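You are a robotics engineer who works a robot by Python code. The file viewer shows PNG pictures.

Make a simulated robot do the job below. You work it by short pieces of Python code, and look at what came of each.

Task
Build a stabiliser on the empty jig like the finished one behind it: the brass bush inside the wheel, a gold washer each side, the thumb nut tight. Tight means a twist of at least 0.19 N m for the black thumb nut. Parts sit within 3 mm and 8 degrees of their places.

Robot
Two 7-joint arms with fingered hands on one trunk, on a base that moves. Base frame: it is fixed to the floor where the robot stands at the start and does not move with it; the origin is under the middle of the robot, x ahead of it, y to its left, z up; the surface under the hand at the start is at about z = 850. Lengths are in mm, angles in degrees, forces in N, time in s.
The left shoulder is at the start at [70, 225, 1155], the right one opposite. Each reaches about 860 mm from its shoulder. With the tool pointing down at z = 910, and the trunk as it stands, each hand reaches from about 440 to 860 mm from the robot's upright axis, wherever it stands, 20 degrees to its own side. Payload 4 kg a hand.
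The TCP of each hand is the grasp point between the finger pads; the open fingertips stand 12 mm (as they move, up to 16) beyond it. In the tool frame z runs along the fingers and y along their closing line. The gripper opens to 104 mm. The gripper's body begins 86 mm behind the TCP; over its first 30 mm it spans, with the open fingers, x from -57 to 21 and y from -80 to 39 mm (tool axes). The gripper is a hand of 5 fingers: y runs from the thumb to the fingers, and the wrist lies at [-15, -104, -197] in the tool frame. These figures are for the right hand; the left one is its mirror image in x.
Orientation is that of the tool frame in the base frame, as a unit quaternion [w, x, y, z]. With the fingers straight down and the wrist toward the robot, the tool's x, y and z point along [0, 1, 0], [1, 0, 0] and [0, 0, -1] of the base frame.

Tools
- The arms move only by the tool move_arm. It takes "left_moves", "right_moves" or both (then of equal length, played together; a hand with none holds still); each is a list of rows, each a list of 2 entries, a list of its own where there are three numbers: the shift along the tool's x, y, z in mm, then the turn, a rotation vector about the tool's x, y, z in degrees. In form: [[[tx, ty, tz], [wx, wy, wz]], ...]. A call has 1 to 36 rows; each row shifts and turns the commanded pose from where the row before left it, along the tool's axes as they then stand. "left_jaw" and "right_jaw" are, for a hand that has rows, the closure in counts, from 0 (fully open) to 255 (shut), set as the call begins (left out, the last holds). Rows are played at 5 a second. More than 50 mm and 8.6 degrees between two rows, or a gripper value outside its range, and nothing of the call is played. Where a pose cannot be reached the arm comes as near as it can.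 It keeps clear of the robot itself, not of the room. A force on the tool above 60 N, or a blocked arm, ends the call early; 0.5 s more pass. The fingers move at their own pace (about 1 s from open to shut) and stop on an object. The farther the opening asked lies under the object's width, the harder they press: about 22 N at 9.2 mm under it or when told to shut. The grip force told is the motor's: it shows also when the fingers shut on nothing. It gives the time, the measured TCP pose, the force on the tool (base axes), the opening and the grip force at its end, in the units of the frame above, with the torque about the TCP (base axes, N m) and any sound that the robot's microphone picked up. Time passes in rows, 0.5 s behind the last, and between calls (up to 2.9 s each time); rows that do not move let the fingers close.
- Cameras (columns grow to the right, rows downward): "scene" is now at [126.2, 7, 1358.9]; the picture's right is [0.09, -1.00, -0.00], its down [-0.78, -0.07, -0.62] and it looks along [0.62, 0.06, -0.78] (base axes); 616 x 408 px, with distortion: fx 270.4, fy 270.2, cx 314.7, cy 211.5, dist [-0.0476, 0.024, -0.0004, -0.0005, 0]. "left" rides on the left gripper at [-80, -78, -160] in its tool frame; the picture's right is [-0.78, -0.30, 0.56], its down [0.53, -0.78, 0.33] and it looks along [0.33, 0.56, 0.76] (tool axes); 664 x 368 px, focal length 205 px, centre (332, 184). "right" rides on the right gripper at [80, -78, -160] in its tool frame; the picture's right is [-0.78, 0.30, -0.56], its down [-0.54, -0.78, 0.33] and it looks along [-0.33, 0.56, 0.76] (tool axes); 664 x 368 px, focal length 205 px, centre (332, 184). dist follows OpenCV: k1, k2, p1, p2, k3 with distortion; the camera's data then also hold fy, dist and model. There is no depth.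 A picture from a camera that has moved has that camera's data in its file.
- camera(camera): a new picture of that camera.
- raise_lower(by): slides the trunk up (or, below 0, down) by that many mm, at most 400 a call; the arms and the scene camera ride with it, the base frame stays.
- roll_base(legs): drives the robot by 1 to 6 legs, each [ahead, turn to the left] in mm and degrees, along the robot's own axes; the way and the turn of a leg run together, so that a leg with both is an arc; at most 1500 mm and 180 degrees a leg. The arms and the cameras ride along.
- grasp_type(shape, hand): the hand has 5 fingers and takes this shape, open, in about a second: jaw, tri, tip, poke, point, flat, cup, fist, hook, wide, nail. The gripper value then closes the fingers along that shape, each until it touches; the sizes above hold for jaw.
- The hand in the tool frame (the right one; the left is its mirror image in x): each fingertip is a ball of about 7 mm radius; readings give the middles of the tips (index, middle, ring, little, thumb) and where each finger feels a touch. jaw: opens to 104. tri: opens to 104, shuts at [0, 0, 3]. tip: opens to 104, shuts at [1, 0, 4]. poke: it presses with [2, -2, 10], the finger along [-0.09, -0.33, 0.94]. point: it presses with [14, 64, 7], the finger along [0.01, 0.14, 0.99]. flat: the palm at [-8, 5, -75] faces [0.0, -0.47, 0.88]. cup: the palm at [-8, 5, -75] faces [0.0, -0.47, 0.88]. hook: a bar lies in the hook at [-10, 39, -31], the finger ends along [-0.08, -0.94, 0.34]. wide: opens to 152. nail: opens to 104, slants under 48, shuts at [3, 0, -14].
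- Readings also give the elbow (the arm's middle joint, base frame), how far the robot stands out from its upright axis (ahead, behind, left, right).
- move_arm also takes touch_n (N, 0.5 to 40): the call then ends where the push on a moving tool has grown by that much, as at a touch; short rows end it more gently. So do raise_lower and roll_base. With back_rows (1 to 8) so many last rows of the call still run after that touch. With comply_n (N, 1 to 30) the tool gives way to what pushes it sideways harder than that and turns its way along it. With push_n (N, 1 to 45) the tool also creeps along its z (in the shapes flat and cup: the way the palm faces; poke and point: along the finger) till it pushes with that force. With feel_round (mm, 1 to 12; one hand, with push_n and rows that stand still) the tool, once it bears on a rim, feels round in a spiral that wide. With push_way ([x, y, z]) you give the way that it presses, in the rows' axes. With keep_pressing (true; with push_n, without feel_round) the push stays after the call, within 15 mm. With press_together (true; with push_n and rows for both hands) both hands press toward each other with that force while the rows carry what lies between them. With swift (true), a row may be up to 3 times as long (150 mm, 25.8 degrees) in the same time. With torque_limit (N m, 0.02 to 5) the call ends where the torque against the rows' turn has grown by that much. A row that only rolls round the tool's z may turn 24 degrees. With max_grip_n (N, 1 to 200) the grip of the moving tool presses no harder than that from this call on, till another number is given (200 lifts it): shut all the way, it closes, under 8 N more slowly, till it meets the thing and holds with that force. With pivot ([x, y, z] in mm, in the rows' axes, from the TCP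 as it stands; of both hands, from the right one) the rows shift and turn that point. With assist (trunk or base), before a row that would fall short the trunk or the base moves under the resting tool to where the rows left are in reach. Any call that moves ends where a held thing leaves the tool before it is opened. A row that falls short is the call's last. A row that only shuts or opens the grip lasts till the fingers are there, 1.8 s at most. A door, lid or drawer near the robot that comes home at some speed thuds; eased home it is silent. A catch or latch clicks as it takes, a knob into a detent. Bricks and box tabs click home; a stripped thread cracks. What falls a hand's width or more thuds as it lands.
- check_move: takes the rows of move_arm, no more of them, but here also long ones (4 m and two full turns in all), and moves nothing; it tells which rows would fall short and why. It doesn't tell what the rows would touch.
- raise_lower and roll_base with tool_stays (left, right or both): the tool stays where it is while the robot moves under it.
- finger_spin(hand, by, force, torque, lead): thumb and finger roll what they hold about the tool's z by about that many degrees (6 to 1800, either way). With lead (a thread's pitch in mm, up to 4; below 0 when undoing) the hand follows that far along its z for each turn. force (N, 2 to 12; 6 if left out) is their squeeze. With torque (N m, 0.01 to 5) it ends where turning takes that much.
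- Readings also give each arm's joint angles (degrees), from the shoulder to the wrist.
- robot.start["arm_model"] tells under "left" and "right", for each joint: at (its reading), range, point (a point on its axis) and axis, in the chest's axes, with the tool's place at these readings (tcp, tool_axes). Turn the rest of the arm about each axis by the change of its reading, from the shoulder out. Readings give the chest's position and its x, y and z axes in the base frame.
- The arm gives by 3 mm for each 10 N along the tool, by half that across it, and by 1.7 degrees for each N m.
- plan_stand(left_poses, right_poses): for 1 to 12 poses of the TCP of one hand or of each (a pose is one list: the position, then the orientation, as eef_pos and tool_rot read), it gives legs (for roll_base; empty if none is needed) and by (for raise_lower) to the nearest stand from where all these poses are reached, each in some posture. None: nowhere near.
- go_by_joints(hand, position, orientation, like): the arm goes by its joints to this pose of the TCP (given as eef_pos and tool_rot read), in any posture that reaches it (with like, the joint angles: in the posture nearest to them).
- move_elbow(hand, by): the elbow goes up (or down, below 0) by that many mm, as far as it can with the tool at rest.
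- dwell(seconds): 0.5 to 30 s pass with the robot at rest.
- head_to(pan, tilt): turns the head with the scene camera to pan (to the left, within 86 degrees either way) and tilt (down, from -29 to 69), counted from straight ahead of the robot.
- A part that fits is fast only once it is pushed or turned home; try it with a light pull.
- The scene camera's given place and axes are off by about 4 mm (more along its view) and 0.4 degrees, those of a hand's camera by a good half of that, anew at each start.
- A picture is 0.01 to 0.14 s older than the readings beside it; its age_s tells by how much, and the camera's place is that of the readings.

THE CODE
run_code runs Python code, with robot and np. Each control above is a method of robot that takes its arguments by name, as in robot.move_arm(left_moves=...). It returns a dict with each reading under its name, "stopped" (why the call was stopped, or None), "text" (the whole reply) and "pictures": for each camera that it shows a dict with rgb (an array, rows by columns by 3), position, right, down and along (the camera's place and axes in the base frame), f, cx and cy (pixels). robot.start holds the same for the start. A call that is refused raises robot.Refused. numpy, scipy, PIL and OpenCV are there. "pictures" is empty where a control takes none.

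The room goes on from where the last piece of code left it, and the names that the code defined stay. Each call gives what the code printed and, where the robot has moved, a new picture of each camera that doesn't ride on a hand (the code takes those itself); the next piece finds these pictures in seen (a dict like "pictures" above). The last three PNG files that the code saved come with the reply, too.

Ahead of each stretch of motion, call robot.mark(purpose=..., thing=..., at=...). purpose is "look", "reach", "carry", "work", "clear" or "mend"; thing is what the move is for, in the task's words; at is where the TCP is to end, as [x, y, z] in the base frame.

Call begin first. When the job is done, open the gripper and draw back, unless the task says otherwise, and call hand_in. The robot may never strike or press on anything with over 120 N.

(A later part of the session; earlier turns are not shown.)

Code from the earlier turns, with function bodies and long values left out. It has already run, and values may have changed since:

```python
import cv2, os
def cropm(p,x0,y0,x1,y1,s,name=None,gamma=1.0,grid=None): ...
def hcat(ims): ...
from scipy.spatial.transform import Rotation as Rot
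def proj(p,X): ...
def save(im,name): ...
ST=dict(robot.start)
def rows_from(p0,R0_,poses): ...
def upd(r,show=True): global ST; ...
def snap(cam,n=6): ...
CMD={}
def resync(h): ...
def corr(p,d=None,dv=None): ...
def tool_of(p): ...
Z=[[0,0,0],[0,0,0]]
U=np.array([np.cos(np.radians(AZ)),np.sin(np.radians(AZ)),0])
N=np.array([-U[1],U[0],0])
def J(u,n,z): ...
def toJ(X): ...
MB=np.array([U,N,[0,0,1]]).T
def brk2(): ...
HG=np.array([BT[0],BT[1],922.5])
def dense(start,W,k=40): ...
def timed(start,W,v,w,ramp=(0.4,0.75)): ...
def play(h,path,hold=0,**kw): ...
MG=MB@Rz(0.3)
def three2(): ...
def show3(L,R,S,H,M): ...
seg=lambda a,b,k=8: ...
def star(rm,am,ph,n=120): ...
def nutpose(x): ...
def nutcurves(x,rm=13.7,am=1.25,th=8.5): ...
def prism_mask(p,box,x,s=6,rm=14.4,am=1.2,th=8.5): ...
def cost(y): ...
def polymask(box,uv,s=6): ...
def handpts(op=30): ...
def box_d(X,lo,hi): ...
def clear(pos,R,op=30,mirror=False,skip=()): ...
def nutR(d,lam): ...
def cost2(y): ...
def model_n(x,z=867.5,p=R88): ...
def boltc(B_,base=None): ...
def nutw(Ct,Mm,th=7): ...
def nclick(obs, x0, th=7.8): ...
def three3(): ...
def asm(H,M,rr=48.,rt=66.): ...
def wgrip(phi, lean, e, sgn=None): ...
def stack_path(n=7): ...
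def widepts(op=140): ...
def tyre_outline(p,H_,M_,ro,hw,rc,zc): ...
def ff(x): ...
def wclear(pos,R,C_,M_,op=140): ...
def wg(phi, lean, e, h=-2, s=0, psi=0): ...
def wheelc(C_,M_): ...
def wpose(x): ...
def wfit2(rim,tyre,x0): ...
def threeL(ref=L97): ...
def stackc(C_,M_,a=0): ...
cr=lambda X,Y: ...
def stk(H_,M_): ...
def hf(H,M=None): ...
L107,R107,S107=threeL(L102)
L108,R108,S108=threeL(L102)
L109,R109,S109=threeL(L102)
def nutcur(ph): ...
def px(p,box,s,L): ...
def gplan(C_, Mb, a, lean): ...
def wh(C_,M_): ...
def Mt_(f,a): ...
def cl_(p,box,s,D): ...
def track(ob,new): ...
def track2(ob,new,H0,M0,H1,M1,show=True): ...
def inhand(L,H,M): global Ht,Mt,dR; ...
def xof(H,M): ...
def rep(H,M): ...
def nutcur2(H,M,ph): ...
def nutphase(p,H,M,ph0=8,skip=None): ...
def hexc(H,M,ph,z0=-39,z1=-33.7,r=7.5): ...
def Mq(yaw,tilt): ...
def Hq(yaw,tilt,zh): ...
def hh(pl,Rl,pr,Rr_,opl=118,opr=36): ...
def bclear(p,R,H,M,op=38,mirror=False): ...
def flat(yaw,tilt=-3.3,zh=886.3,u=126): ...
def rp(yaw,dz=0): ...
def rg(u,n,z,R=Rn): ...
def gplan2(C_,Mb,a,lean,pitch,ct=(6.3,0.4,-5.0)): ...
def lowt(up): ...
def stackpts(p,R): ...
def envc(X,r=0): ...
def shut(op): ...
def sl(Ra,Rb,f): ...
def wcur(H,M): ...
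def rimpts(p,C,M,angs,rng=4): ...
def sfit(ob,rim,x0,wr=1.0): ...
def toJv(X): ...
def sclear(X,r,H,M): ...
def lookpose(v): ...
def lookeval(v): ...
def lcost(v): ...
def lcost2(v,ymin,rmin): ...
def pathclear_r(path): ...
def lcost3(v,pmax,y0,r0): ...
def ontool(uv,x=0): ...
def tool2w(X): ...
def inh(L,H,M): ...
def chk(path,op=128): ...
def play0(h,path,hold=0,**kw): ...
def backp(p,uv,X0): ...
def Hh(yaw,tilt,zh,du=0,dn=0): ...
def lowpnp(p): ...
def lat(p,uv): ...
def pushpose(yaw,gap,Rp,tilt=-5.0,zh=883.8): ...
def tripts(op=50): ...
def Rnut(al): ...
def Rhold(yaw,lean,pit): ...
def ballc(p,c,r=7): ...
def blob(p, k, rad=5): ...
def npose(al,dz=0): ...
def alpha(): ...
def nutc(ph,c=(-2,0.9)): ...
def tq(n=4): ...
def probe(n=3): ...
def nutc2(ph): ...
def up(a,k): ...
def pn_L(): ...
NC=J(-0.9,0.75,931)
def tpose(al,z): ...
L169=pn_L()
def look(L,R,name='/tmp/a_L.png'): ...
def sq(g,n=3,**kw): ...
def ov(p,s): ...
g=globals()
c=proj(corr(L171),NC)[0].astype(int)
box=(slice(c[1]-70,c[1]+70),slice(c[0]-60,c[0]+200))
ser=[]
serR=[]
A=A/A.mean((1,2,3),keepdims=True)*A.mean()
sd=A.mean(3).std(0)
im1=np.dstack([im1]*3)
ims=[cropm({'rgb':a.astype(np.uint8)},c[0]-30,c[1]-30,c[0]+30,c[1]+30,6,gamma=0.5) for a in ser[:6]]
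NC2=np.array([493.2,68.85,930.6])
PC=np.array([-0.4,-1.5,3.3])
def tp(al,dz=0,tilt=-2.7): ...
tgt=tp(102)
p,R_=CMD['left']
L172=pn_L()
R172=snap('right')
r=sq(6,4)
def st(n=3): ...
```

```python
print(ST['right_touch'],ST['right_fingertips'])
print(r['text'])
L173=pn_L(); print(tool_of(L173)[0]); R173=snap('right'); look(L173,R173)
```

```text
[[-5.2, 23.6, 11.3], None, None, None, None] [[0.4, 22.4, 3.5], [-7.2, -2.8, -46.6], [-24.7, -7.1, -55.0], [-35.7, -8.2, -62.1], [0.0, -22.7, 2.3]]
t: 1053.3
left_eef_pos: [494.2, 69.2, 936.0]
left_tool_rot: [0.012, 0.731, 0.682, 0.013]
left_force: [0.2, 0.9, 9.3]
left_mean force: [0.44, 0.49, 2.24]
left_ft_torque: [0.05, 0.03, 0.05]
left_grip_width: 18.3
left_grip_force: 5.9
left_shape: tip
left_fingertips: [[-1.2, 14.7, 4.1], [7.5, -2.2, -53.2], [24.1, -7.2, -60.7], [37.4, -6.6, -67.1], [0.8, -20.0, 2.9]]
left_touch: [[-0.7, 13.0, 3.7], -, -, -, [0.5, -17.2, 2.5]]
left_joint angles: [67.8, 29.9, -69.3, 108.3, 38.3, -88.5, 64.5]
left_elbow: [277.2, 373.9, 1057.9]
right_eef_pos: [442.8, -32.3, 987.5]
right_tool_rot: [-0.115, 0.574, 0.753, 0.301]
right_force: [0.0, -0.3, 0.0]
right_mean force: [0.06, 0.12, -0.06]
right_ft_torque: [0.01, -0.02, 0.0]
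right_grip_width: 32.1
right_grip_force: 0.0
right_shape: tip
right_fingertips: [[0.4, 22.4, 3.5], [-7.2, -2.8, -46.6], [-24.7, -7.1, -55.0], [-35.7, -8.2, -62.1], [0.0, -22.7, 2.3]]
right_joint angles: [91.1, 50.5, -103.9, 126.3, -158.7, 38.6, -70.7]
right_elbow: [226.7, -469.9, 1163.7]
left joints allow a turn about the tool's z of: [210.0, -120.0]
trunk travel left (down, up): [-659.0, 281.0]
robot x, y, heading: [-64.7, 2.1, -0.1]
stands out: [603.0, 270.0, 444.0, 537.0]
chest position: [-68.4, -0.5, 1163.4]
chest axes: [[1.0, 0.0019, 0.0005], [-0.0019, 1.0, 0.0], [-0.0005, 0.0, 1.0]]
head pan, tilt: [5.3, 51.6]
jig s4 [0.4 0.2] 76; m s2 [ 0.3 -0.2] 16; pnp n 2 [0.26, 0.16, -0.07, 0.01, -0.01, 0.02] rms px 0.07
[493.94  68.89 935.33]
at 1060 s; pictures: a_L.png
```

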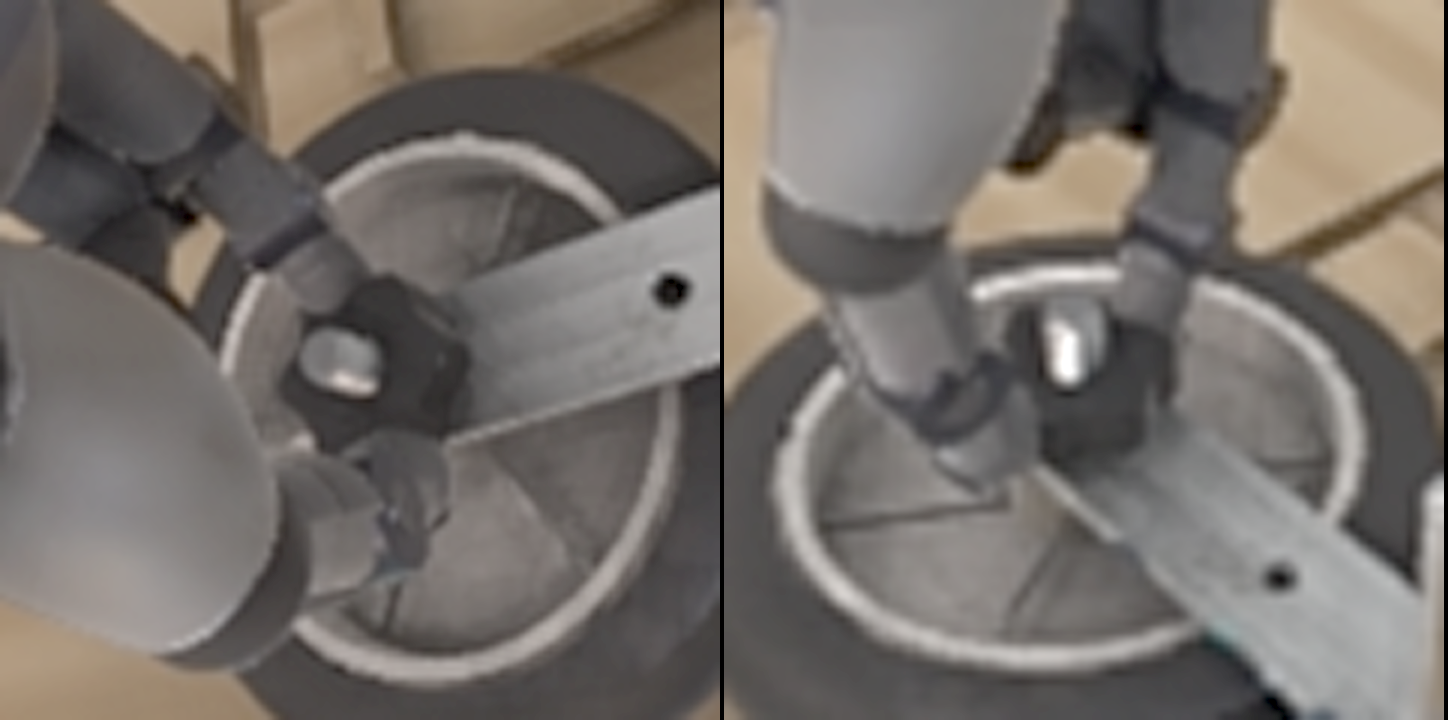

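```python
def tw(a1,step=2.0,**kw):
    global AL
    n=max(1,int(round(abs(a1-AL)/step))); path=[tp(a,DZ) for a in np.linspace(AL,a1,n+1)[1:]]
    rs=rows_from(*CMD['left'],path)+[Z]
    r=upd(robot.move_arm(left_moves=rs,**kw))
    if r['stopped']: print('STOP',r['stopped']); resync('left'); AL=alpha()
    else: CMD['left']=path[-1]; AL=a1
    print('tw',r['left_ft_torque'],r['left_force'],r['left_grip_width'],r['left_fingertips'][0],r['left_fingertips'][4],r.get('left_touch'),r.get('heard'))
    return r
AL=102; DZ=0
r=tw(94,left_jaw=255,max_grip_n=10)
st(4)
```

```text
tw [-0.01, 0.09, 0.05] [1.5, 1.1, 3.1] 17.1 [-0.4, 14.4, 4.3] [-2.4, -19.9, 3.0] None None
t 1064.5 Tz [0.08 0.01 0.15 0.05] T [ 0.11 -0.06  0.07] Fz [7.4 3.8 7.3 4. ] Fm [2.41, 1.32, 5.52] w 17.1 gf 9.6 p [493.6, 69.6, 935.4] al 93.9 tips [-0.4, 14.4, 4.3] [-2.4, -19.9, 3.0] touch None rF [0.0, -0.4, -0.4] None
at 1065 s; pictures: scene
```

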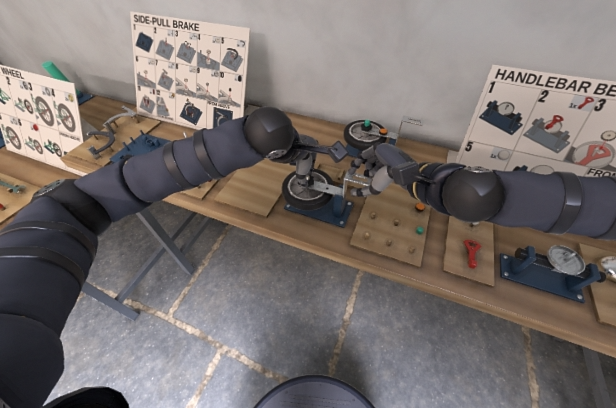

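```python
for i in range(12):
    r=upd(robot.dwell(seconds=0.5)); print(ST['t'],ST['left_force'],ST['left_mean force'],ST['left_ft_torque'],ST['left_grip_width'],ST['left_grip_force'],ST['left_fingertips'][0],ST['left_fingertips'][4],r.get('left_touch'))
```

```text
1065.5 [2.2, 1.7, 5.8] [1.88, 1.24, 5.04] [0.19, -0.16, 0.09] 17.1 10.5 [-0.4, 14.4, 4.3] [-2.4, -19.9, 3.0] [[-0.7, 12.7, 3.7], None, None, None, [-1.7, -16.7, 3.7]]
1066.5 [2.7, -0.2, 3.4] [2.24, 1.57, 5.31] [-0.02, 0.11, 0.01] 17.1 10.4 [-0.4, 14.4, 4.3] [-2.4, -19.9, 3.0] None
1067.4 [2.4, 1.6, 4.3] [2.24, 1.75, 5.39] [0.02, 0.09, 0.02] 17.1 9.8 [-0.4, 14.4, 4.3] [-2.4, -19.9, 3.0] None
1068.5 [2.1, 2.6, 7.7] [2.34, 1.36, 5.71] [0.25, -0.21, 0.13] 17.1 10.6 [-0.4, 14.4, 4.3] [-2.4, -19.9, 3.0] [[-0.2, 13.0, 3.7], None, None, None, [-2.0, -16.8, 3.5]]
1069.7 [2.3, 3.0, 8.2] [2.47, 1.32, 5.59] [0.22, -0.18, 0.13] 17.1 9.7 [-0.4, 14.4, 4.3] [-2.4, -19.9, 3.0] [[0.2, 12.3, 4.2], None, None, None, [-1.7, -16.2, 2.6]]
1070.7 [2.4, 0.1, 4.0] [2.11, 1.21, 5.81] [-0.03, 0.08, 0.01] 17.1 9.6 [-0.4, 14.4, 4.3] [-2.4, -19.9, 3.0] None
1071.5 [2.3, 2.8, 8.0] [2.0, 1.49, 4.95] [0.23, -0.22, 0.16] 17.1 9.8 [-0.4, 14.4, 4.3] [-2.6, -18.9, 3.2] [[-0.4, 13.3, 4.3], None, None, None, [-1.9, -17.1, 3.6]]
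1072.5 [1.7, 2.0, 7.6] [1.9, 1.32, 5.43] [0.17, -0.2, 0.08] 17.1 10.2 [-0.4, 14.4, 4.3] [-2.6, -18.9, 3.2] [[0.3, 12.6, 4.5], None, None, None, [-1.8, -16.9, 3.5]]
1073.5 [2.1, 0.4, 3.9] [2.72, 1.5, 5.47] [-0.01, 0.06, 0.02] 17.1 9.8 [-0.4, 14.4, 4.3] [-2.6, -18.9, 3.2] None
1074.5 [2.3, 2.2, 6.8] [2.29, 1.67, 5.42] [0.2, -0.23, 0.14] 17.1 10.1 [-0.4, 14.4, 4.3] [-2.4, -19.4, 2.9] [[0.5, 12.5, 4.8], None, None, None, [-1.7, -17.4, 4.0]]
1075.6 [1.5, 2.5, 8.1] [2.34, 1.42, 5.4] [0.24, -0.16, 0.11] 17.1 9.9 [-0.4, 14.4, 4.3] [-2.4, -19.4, 2.9] [[0.1, 12.6, 3.9], None, None, None, [-1.1, -17.1, 3.4]]
1076.8 [2.6, 0.0, 4.2] [2.43, 1.36, 5.2] [0.0, 0.06, -0.01] 17.2 9.8 [0.3, 14.9, 3.5] [-2.4, -19.4, 2.9] None
at 1077 s; pictures: scene
```

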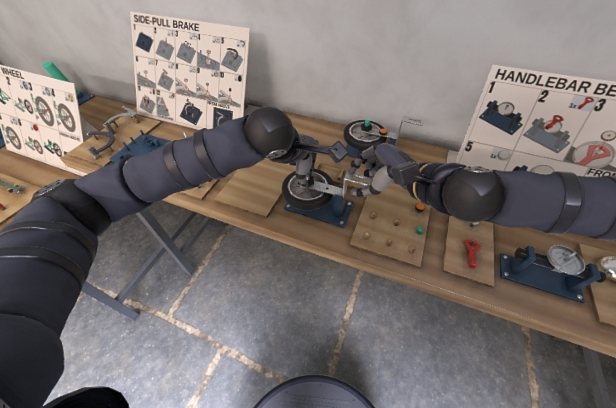

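```python
def smp(n=4):
    for i in range(n):
        r=upd(robot.dwell(seconds=0.5)); print(ST['t'],ST['left_force'],ST['left_mean force'],ST['left_ft_torque'],ST['left_grip_width'],ST['left_grip_force'],ST['left_fingertips'][0],ST['left_fingertips'][4],r.get('left_touch'),ST['left_eef_pos'],r.get('right_touch') or '')
r=sq(2,4); smp(4)
```

```text
1083.1 [1.5, 2.6, 10.3] [1.96, 2.2, 7.22] [0.17, -0.07, 0.11] 13.1 1.9 [-1.5, 15.2, 4.5] [-2.9, -21.2, 3.5] [[-0.8, 12.9, 4.9], None, None, None, [-1.9, -18.1, 3.3]] [494.3, 71.6, 937.3] 
1084.1 [1.6, 0.3, 4.5] [1.6, 2.22, 7.33] [-0.01, 0.13, 0.04] 13.0 2.2 [-1.5, 15.2, 4.5] [-2.7, -21.0, 4.4] None [494.4, 71.5, 937.3] 
1085.1 [3.2, 0.4, 4.6] [1.53, 2.04, 7.56] [-0.02, 0.12, 0.0] 13.0 1.6 [-1.5, 15.2, 4.5] [-2.7, -21.0, 4.4] None [494.4, 71.5, 937.4] 
1086.1 [1.7, 4.4, 9.8] [2.1, 1.94, 7.31] [0.17, -0.14, 0.08] 13.0 1.7 [-1.5, 15.2, 4.5] [-2.7, -21.0, 4.4] [[-1.2, 12.8, 4.0], None, None, None, [-1.7, -16.9, 4.3]] [494.4, 71.5, 937.4]
at 1087 s; pictures: scene
```

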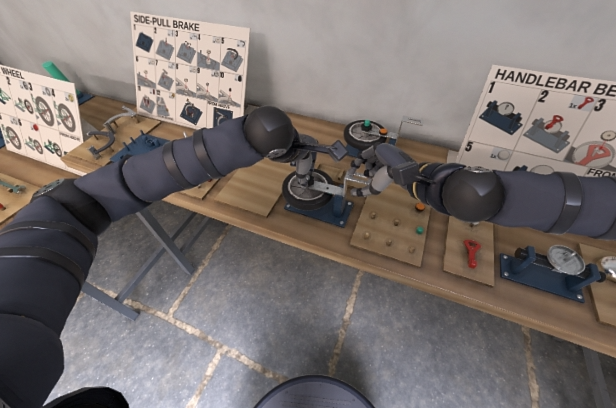

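```python
print(r['text']); 
for k in ('HP','HP30'): 
    v=g[k]; print(k,type(v),getattr(v,'shape',None))
L174=pn_L(); print(tool_of(L174)[0]); R174=snap('right'); 
c=proj(corr(L174),NC)[0].astype(int)
c2=proj(R174,NC)[0].astype(int)
save(np.vstack([hcat([cropm(Lx,c[0]-110,c[1]-90,c[0]+50,c[1]+70,3,gamma=0.5) for Lx in (L172,L173,L174)]),hcat([cropm(Rx,c2[0]-60,c2[1]-100,c2[0]+60,c2[1]+20,4,gamma=0.5) for Rx in (R172,R173,R174)])]),'/tmp/a_L.png')
```

```text
t: 1082.1
left_eef_pos: [493.8, 69.1, 937.8]
left_tool_rot: [0.015, 0.779, 0.626, 0.014]
left_force: [0.2, 1.7, 12.5]
left_mean force: [2.03, 1.65, 6.95]
left_ft_torque: [0.07, -0.09, 0.1]
left_grip_width: 15.7
left_grip_force: 2.7
left_shape: tip
left_fingertips: [[0.0, 15.1, 5.4], [8.4, -2.6, -53.3], [25.4, -6.8, -61.0], [37.0, -7.1, -67.4], [-1.3, -21.3, 4.5]]
left_touch: [[-1.7, 13.0, 4.9], -, -, -, [-0.2, -16.9, 3.7]]
left_joint angles: [67.6, 32.3, -68.6, 108.7, 41.5, -82.5, 56.5]
left_elbow: [271.1, 386.6, 1061.7]
right_eef_pos: [442.8, -32.2, 987.6]
right_tool_rot: [-0.115, 0.574, 0.753, 0.301]
right_force: [0.9, 0.2, 0.4]
right_mean force: [-0.12, 0.15, -0.09]
right_ft_torque: [0.01, -0.01, 0.03]
right_grip_width: 32.1
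right_grip_force: 0.0
right_shape: tip
right_fingertips: [[0.4, 22.4, 3.5], [-7.2, -2.8, -46.6], [-24.7, -7.1, -55.0], [-35.7, -8.2, -62.1], [0.0, -22.7, 2.3]]
right_joint angles: [91.1, 50.5, -103.9, 126.3, -158.7, 38.6, -70.7]
right_elbow: [227.8, -464.9, 1163.7]
left joints allow a turn about the tool's z of: [200.0, -130.0]
trunk travel left (down, up): [-659.0, 281.0]
robot x, y, heading: [-64.7, 2.2, -0.1]
stands out: [605.0, 270.0, 458.0, 537.0]
chest position: [-68.5, -0.3, 1163.3]
chest axes: [[1.0, 0.0018, 0.0005], [-0.0018, 1.0, -0.0002], [-0.0005, 0.0002, 1.0]]
head pan, tilt: [5.3, 51.6]
HP <class 'numpy.ndarray'> (28, 4)
HP30 <class 'numpy.ndarray'> (28, 4)
jig s4 [ 1.  -0.8] 72; m s2 [ 0.5 -0.4] 15; pnp n 2 [-0.02, 0.93, 0.04, 0.03, -0.01, 0.01] rms px 0.05
[494.41  70.05 936.06]
at 1098 s; pictures: a_L.png
```

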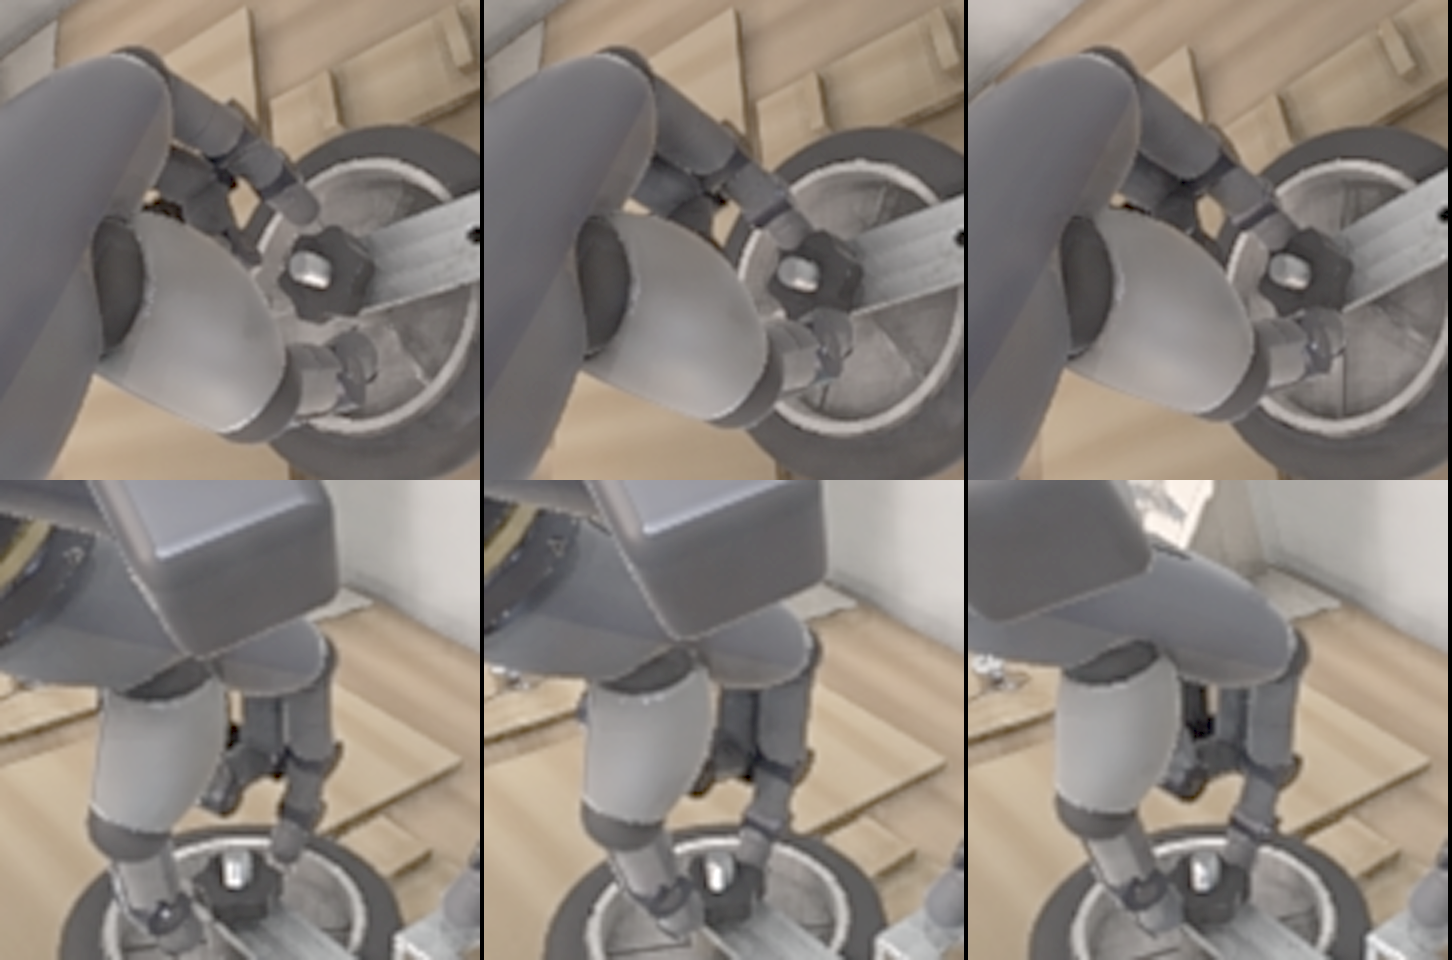

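```python
ims=[cropm(Lx,c[0]-110,c[1]-90,c[0]+50,c[1]+70,4,gamma=0.5) for Lx in (L107,L108,L172,L173)]
save(np.vstack([hcat(ims[:2]),hcat(ims[2:])]),'/tmp/a_L.png')
for k in ('L107','L108','L109','L162','L163','L165','L166','L170','L173'):
    p=g[k]; T_,R_=tool_of(p); print(k,toJ(T_).round(1),(MB.T@R_[:,2]).round(3),p.get('t'))
print([k for k in g if k.startswith('R1') and isinstance(g[k],dict)])
```

```text
L107 [ -1.1   0.6 933.7] [ 0. -0. -1.] None
L108 [ -0.    0.8 934.1] [-0. -0. -1.] None
L109 [  0.8   1.  932.3] [-0.  0. -1.] None
L162 [ -0.7  -0.2 932.2] [-0.   -0.01 -1.  ] None
L163 [ -1.   -0.1 933.7] [-0.   -0.01 -1.  ] None
L165 [ -0.2   0.2 932.6] [-0.   -0.01 -1.  ] None
L166 [ -0.5  -0.4 933.8] [-0. -0. -1.] None
L170 [ -2.2   1.9 933.6] [ 0. -0. -1.] None
L173 [ -1.1   0.9 935.3] [-0.01  0.03 -1.  ] None
['R10', 'R11', 'R12', 'R13', 'R14', 'R15', 'R16', 'R17', 'R18', 'R19', 'R100', 'R101', 'R102', 'R103', 'R104', 'R105', 'R106', 'R107', 'R108', 'R109', 'R110', 'R111', 'R112', 'R113', 'R114', 'R115', 'R116', 'R117', 'R118', 'R119', 'R120', 'R121', 'R122', 'R123', 'R124', 'R125', 'R126', 'R127', 'R128', 'R129', 'R130', 'R131', 'R132', 'R133', 'R134', 'R135', 'R136', 'R137', 'R138', 'R139', 'R140', 'R141', 'R142', 'R144', 'R146', 'R147', 'R148', 'R149', 'R150', 'R151', 'R152', 'R153', 'R158', 'R160', 'R161', 'R167', 'R169', 'R170', 'R171', 'R172', 'R173', 'R174']
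at 1098 s; pictures: a_L.png
```

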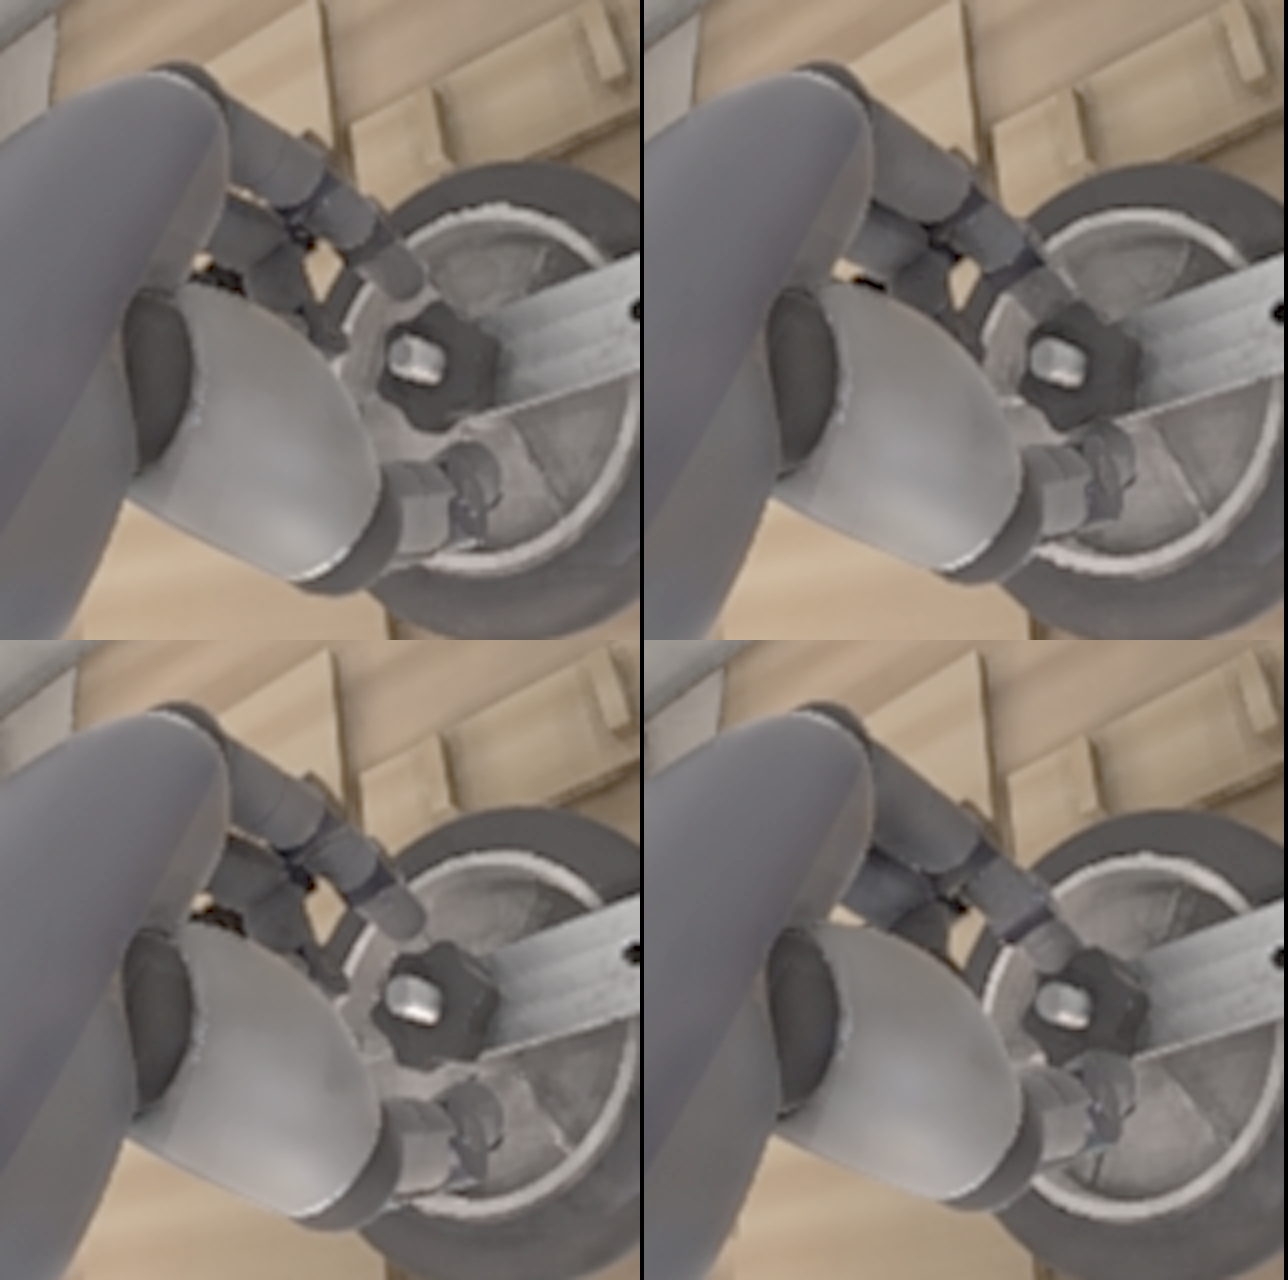

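```python
def sm2(n=6):
    A=[];B=[]
    for i in range(n):
        r=upd(robot.dwell(seconds=0.5)); v=list(ST['left_ft_torque'])+list(ST['left_force'])
        (A if r.get('left_touch') else B).append(v)
        if r.get('left_touch'): tch=r['left_touch']
    ti=np.array(ST['left_fingertips'][0]); tt=np.array(ST['left_fingertips'][4]); lag=np.degrees(np.arctan2(ti[0]-tt[0],ti[1]-tt[1]))
    print('t',ST['t'],'al',round(alpha(),1),'lag',round(lag,1),'tips',ti,tt,'w',ST['left_grip_width'],'gf',ST['left_grip_force'],'p',ST['left_eef_pos'],'Fm',ST['left_mean force'],'rF',ST['right_mean force'],r.get('right_touch') or '')
    for nm,X in (('touch',A),('none',B)):
        if X: X=np.array(X); print('  ',nm,len(X),'Tz',X[:,2],'mean',X.mean(0).round(2))
    if A: print('   ',tch)
NC2=np.array([493.6,69.3,930.6]); DZ=-1.5
robot.mark(purpose='work',thing='black thumb nut',at=tp(86,DZ)[0].round(1).tolist())
r=sq(12,3)
r=tw(86,left_jaw=255,max_grip_n=12)
sm2(6)
L175=pn_L(); print(tool_of(L175)[0]); R175=snap('right'); look(L175,R175)
```

```text
tw [-0.06, 0.13, 0.01] [1.5, 0.0, 4.4] 12.0 [-0.6, 14.5, 5.4] [-4.1, -19.0, 3.6] None None
t 1106.1 al 86.2 lag 5.2 tips [-0.6 14.5  5.4] [ -3.6 -18.2   4.1] w 11.5 gf 12.1 p [494.5, 70.9, 933.8] Fm [1.56, 1.35, 5.45] rF [0.1, 0.0, -0.11] 
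   touch 4 Tz [ 0.01  0.01  0.27 -0.02] mean [ 0.1  -0.01  0.07  1.55  1.    3.95]
   none 2 Tz [0.07 0.02] mean [-0.02  0.04  0.05  1.85 -0.5   2.6 ]
    [[0.3, 13.7, 5.0], None, None, None, [-2.6, -16.3, 3.7]]
jig s4 [ 0.8 -1.3] 66; m s2 [ 0.4 -1. ] 15; pnp n 2 [-0.11, 1.2, -0.21, 0.04, 0.02, 0.03] rms px 0.09
[494.49  70.76 933.62]
at 1106 s; pictures: scene, a_L.png
```

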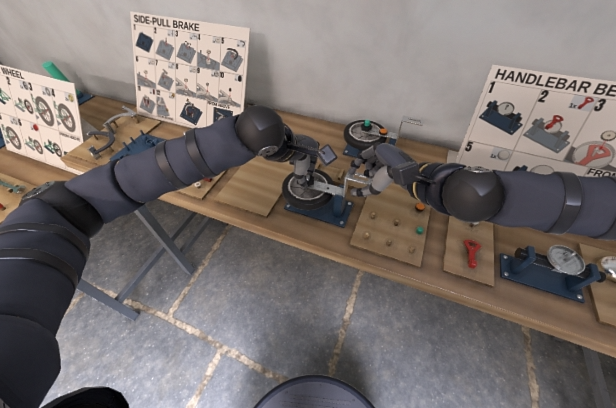

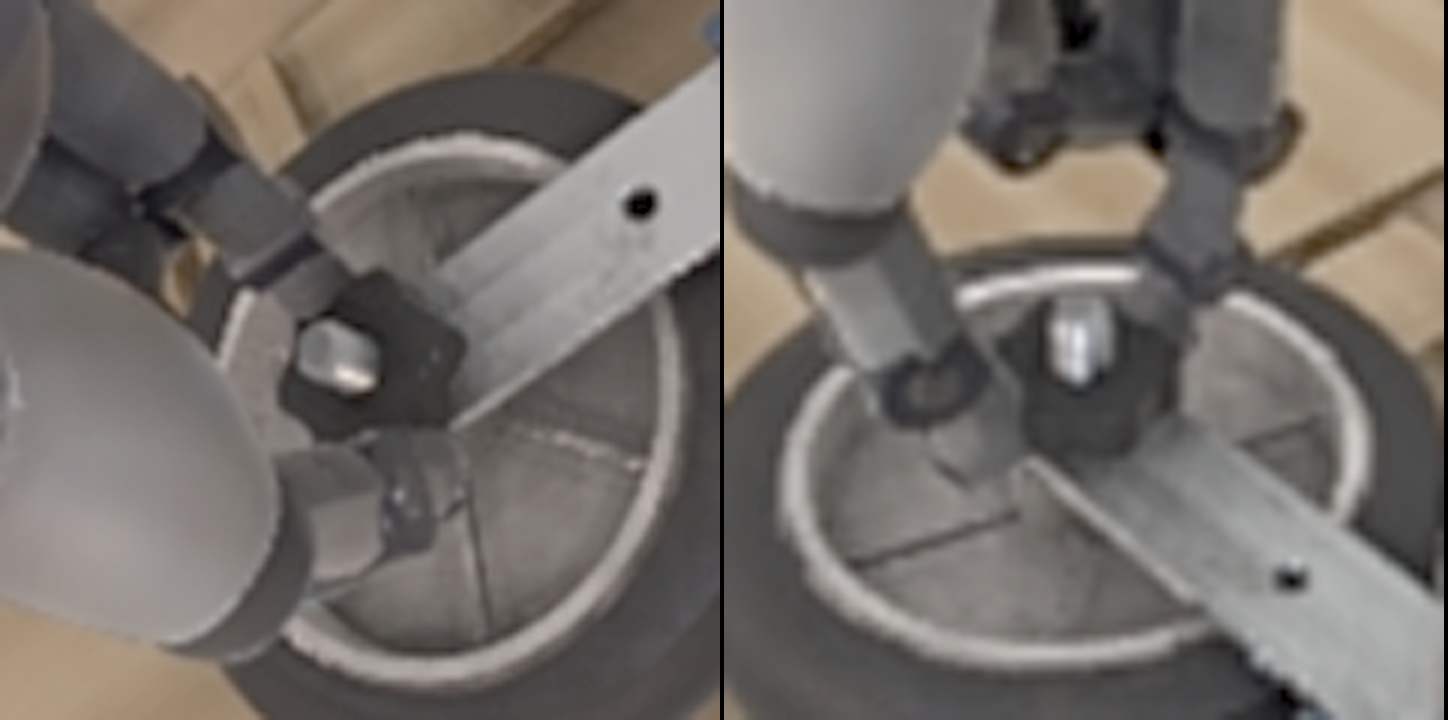

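```python
def unwarp(p,z,cen=None,half=30,s=8):
    q=corr(p); cen=J(-0.7,0.8,z) if cen is None else cen
    a=np.arange(-half,half,1/s); uu,nn=np.meshgrid(a,-a)
    X=cen+uu[...,None]*U+nn[...,None]*N
    uv=proj(q,X.reshape(-1,3)).reshape(len(a),len(a),2).astype(np.float32)
    im=cv2.remap(p['rgb'].astype(np.float32),uv[...,0],uv[...,1],cv2.INTER_CUBIC)
    im=(255*(np.clip(im,0,255)/255)**0.5).astype(np.uint8).copy()
    for ang in range(0,360,10):
        d=np.array([np.cos(np.radians(ang)),-np.sin(np.radians(ang))]); c_=half*s
        cv2.line(im,tuple((c_+d*s*(19 if ang%30 else 17.5)).astype(int)),tuple((c_+d*s*20).astype(int)),(255,255,0) if ang%60 else (255,0,0),1)
    return im
save(np.vstack([hcat([unwarp(Lx,933,half=25,s=7) for Lx in (L169,L172,L173,L174)]),hcat([unwarp(Lx,933,half=25,s=7) for Lx in (L175,L107,L108,L109)])]),'/tmp/a_L.png')
for Lx in (L173,L174,L175): nutphase(Lx,HG,MG,-10)
```

```text
[-0.44 -0.13  2.29 14.03] rms 0.313 1216
[-0.01 -0.29 -3.77 14.12] rms 0.237 1190
[-0.56  0.93 -7.11 14.  ] rms 0.293 1348
at 1106 s; pictures: a_L.png
```

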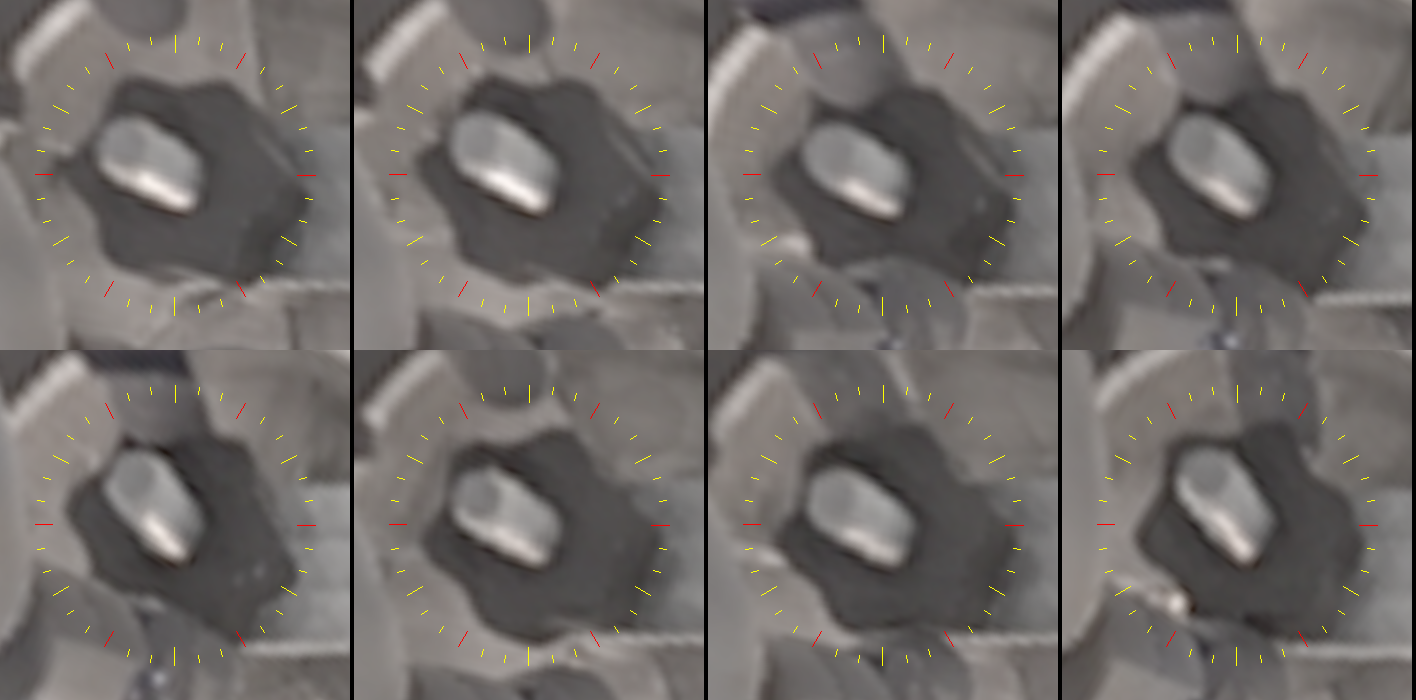

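```python
NC2=np.array([493.9,69.6,930.6])
r=tw(78)
sm2(8)
L176=pn_L(); print(tool_of(L176)[0]); R176=snap('right'); look(L176,R176); nutphase(L176,HG,MG,-10)
save(hcat([unwarp(Lx,933,half=25,s=7) for Lx in (L172,L175,L176)]),'/tmp/a_R.png')
```

```text
tw [0.08, 0.22, -0.06] [7.9, 7.7, 8.9] 10.2 [-0.8, 10.0, 4.6] [5.6, -15.1, 2.0] None None
t 1115.8 al 78.6 lag -41.4 tips [-2.   4.9  3.2] [ 3.2 -1.  -1.6] w 4.8 gf 12.3 p [499.8, 77.6, 941.2] Fm [8.07, 12.84, 16.26] rF [0.0, -0.12, -0.1] 
   touch 3 Tz [0.28 0.33 0.29] mean [ 0.32 -0.4   0.3   5.6  15.03 21.67]
   none 5 Tz [0.05 0.08 0.08 0.04 0.08] mean [ 0.   -0.01  0.07 10.22  9.92 10.7 ]
    [[-1.7, 8.3, 9.3], None, None, None, [2.2, -0.8, 5.9]]
jig s4 [ 1.2 -1.3] 63; m s2 [ 0.5 -1.3] 13; pnp n 2 [0.19, 1.44, -0.28, 0.04, 0.01, 0.05] rms px 0.17
[499.05  77.43 941.38]
[  0.24   0.97 -13.21  14.25] rms 0.189 1365
at 1125 s; pictures: scene, a_L.png, a_R.png
```

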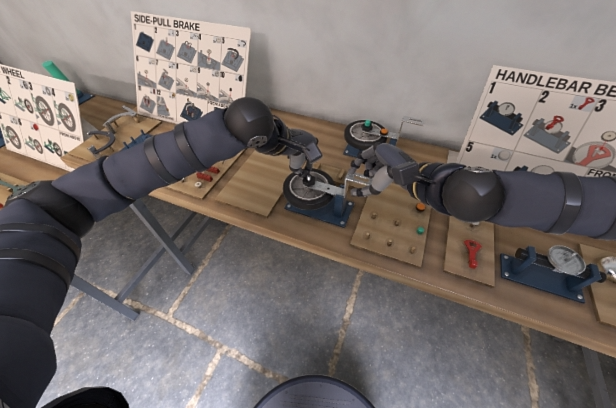

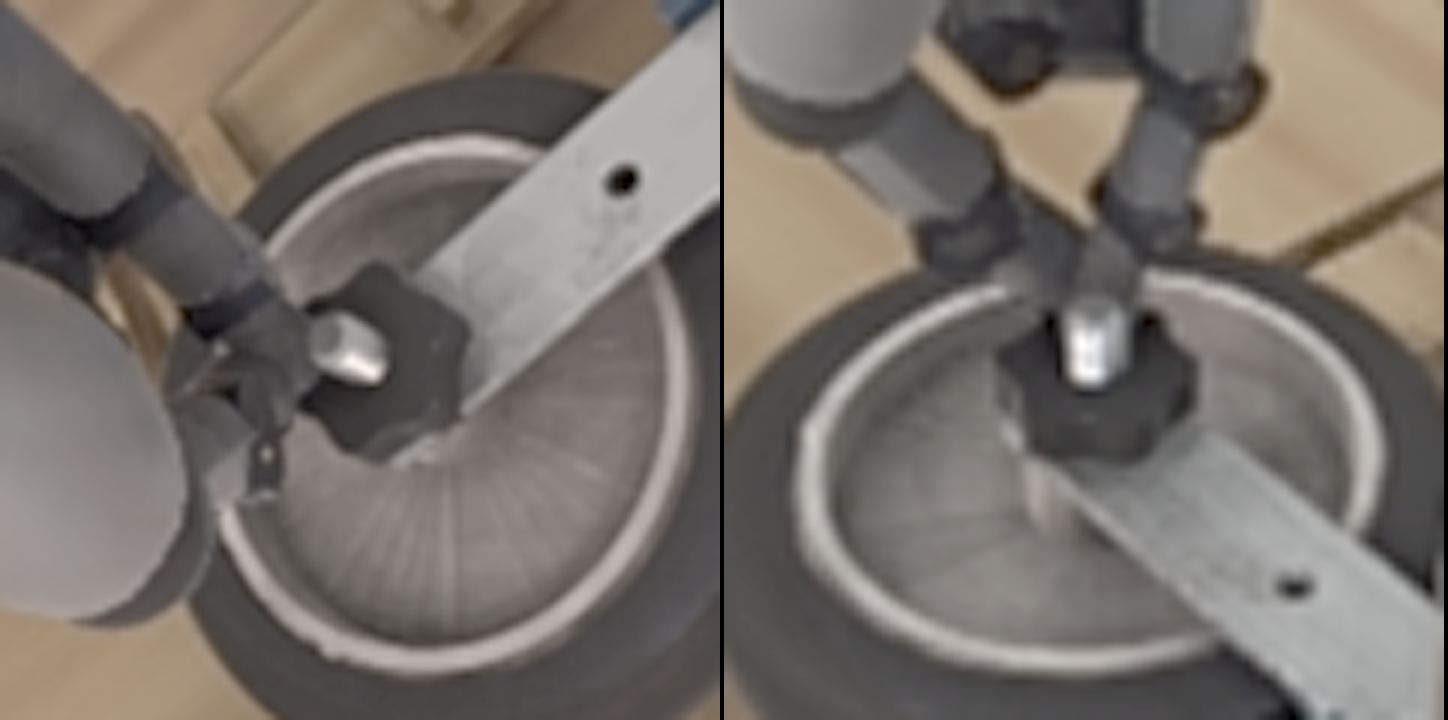

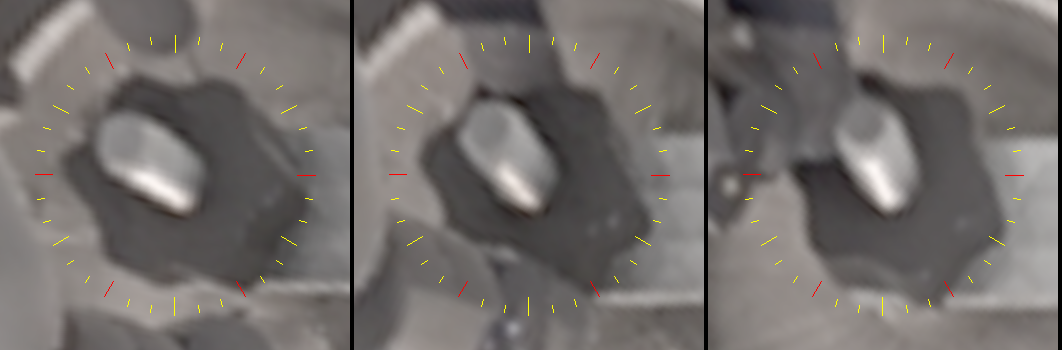

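```python
p,R_=CMD['left']
robot.mark(purpose='mend',thing='black thumb nut',at=(p+[4,8,26]).round(1).tolist())
r=play0('left',[(p+[2,4,5],R_),(p+[4,8,11],R_),(p+[4,8,18],R_),(p+[4,8,24],R_)])
p,R_=CMD['left']
r=play0('left',[(p+[-1,-2,2],R_),(p+[-3,-5,3],R_),(p+[-4,-8,3],R_)],hold=1,left_jaw=160)
L177=pn_L(); print(tool_of(L177)[0],CMD['left'][0]); R177=snap('right'); look(L177,R177); nutphase(L177,HG,MG,-10)
```

```text
stopped: stopped in row 4 (left hand): the held thing left the tool; the commanded pose is now the measured one
t: 1126.9 | left joints allow a turn about the tool's z of: [190.0, -150.0] | stopped in row 4 (left hand): the held thing left the tool; the commanded pose is now the measured one
left pos [499.5  77.8 944.8] rot [ -0.65  -2.45 -28.15] F [3.1, 2.9, 4.3] T [0.01, 0.0, 0.0] w 3.8 gf 11.5 tip
   tips [[-3.6, 1.1, 1.9], [8.8, -2.4, -58.3], [24.8, -4.5, -64.6], [38.3, -5.7, -69.9], [8.5, -3.5, -1.3]] q [68.0, 37.0, -66.5, 106.9, 52.3, -71.9, 37.2]
    left_touch: [[-9.6, 0.1, 1.0], -, -, -, -]
stopped: None
t: 1128.1 | left joints allow a turn about the tool's z of: [190.0, -140.0]
left pos [493.1  70.2 948.5] rot [ -0.74  -2.37 -28.15] F [0.1, -0.1, -0.1] T [0.02, -0.01, 0.01] w 40.2 gf 0.1 tip
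   tips [[0.0, 28.1, 3.1], [9.1, -3.1, -46.6], [24.7, -7.1, -56.0], [36.2, -8.2, -62.1], [0.5, -26.4, 2.8]] q [68.2, 36.0, -66.7, 107.6, 51.8, -73.0, 38.5]
jig s4 [0.9 0.4] 56; m s2 [ 0.3 -0.1] 14; pnp n 2 [0.74, 0.06, -0.08, 0.0, -0.01, 0.02] rms px 0.11
[493.23  70.18 948.3 ] [495.5  69.8 947.8]
[-0.59  0.67 -3.92 14.37] rms 0.205 1391
at 1128 s; pictures: scene, a_L.png
```

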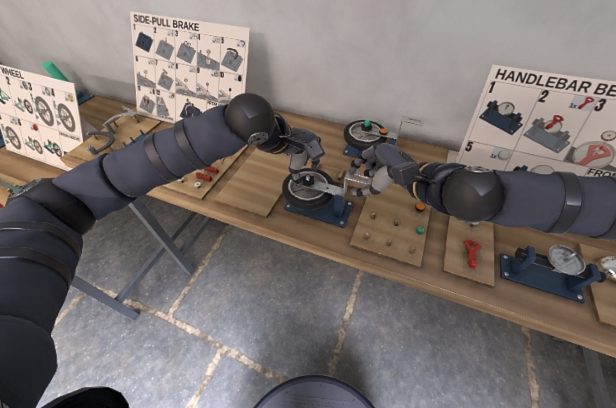

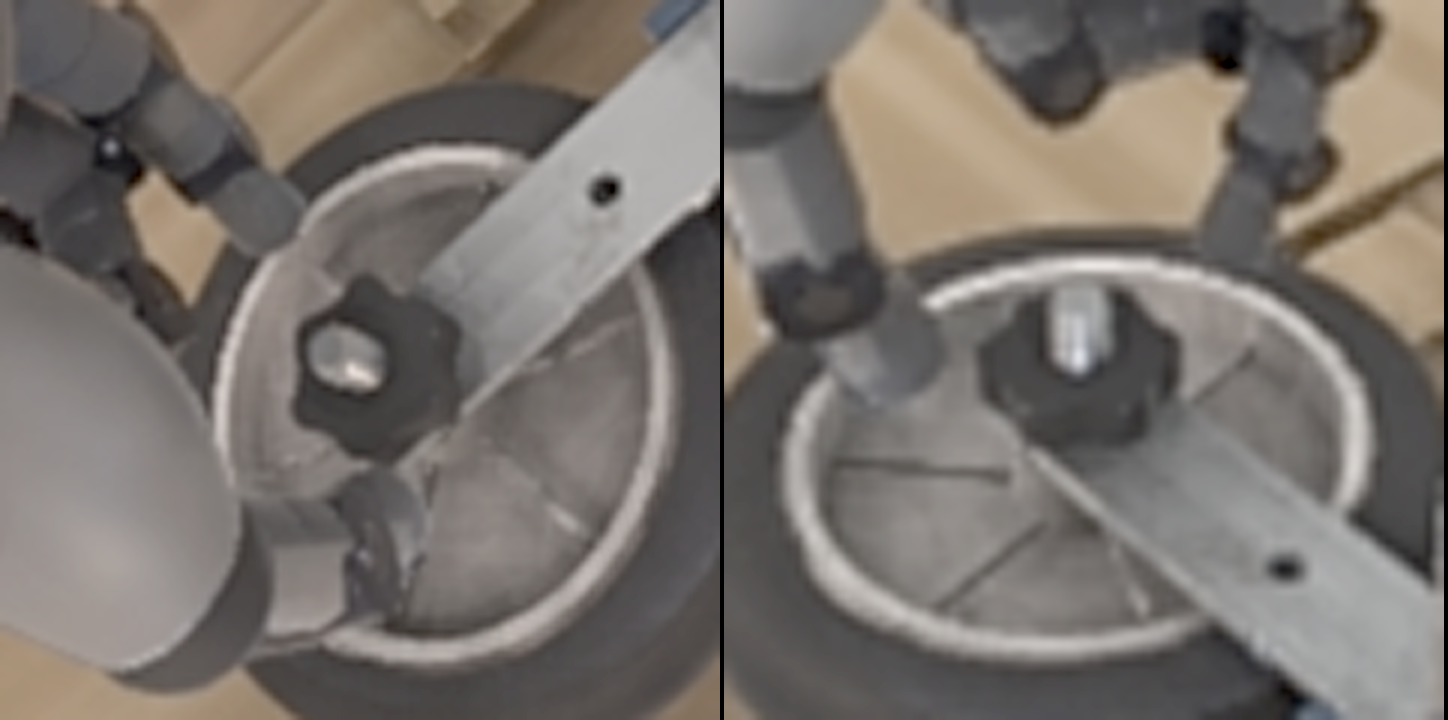

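```python
def cc(p,s=3):
    c=proj(corr(p),NC)[0].astype(int); return cropm(p,c[0]-110,c[1]-90,c[0]+50,c[1]+70,s,gamma=0.5)
rows=[]
for ks in (('L108','L109','L170'),('L156','L162','L163'),('L165','L166','L175')):
    ims=[]
    for k in ks:
        im=cc(g[k]); cv2.putText(im,k,(5,20),0,0.7,(255,255,0),2); ims.append(im)
    rows.append(hcat(ims))
save(np.vstack(rows),'/tmp/a_L.png')
for k in ('L107','L108','L109','L155','L156','L158','L161','L162','L163','L164','L165','L166','L167'):
    print(k,end=' '); nutphase(g[k],HG,MG,3)
```

```text
L107 [-0.55  0.1  10.   14.14] rms 0.207 1359
L108 [-0.54  0.38  9.59 14.3 ] rms 0.258 994
L109 [ 0.37  0.71  8.54 14.21] rms 0.372 1196
L155 [-1.98  0.94  4.68 14.27] rms 0.36 1496
L156 [-0.85  0.78 -1.29 14.45] rms 0.306 1047
L158 [ 0.07  0.6  -2.36 14.03] rms 0.299 1338
L161 [-1.21  1.08  1.21 14.25] rms 0.32 1380
L162 [ 0.17  1.39  0.2  14.43] rms 0.296 1010
L163 [ 0.18  1.48  4.49 14.58] rms 0.312 1145
L164 [-0.62  0.57 -6.45 14.37] rms 0.269 1353
L165 [-0.22  0.24 -7.28 14.33] rms 0.303 657
L166 [ 0.75  1.18  5.68 14.42] rms 0.337 1208
L167 [-1.09  0.8  -3.54 14.5 ] rms 0.269 1437
at 1128 s; pictures: a_L.png
```

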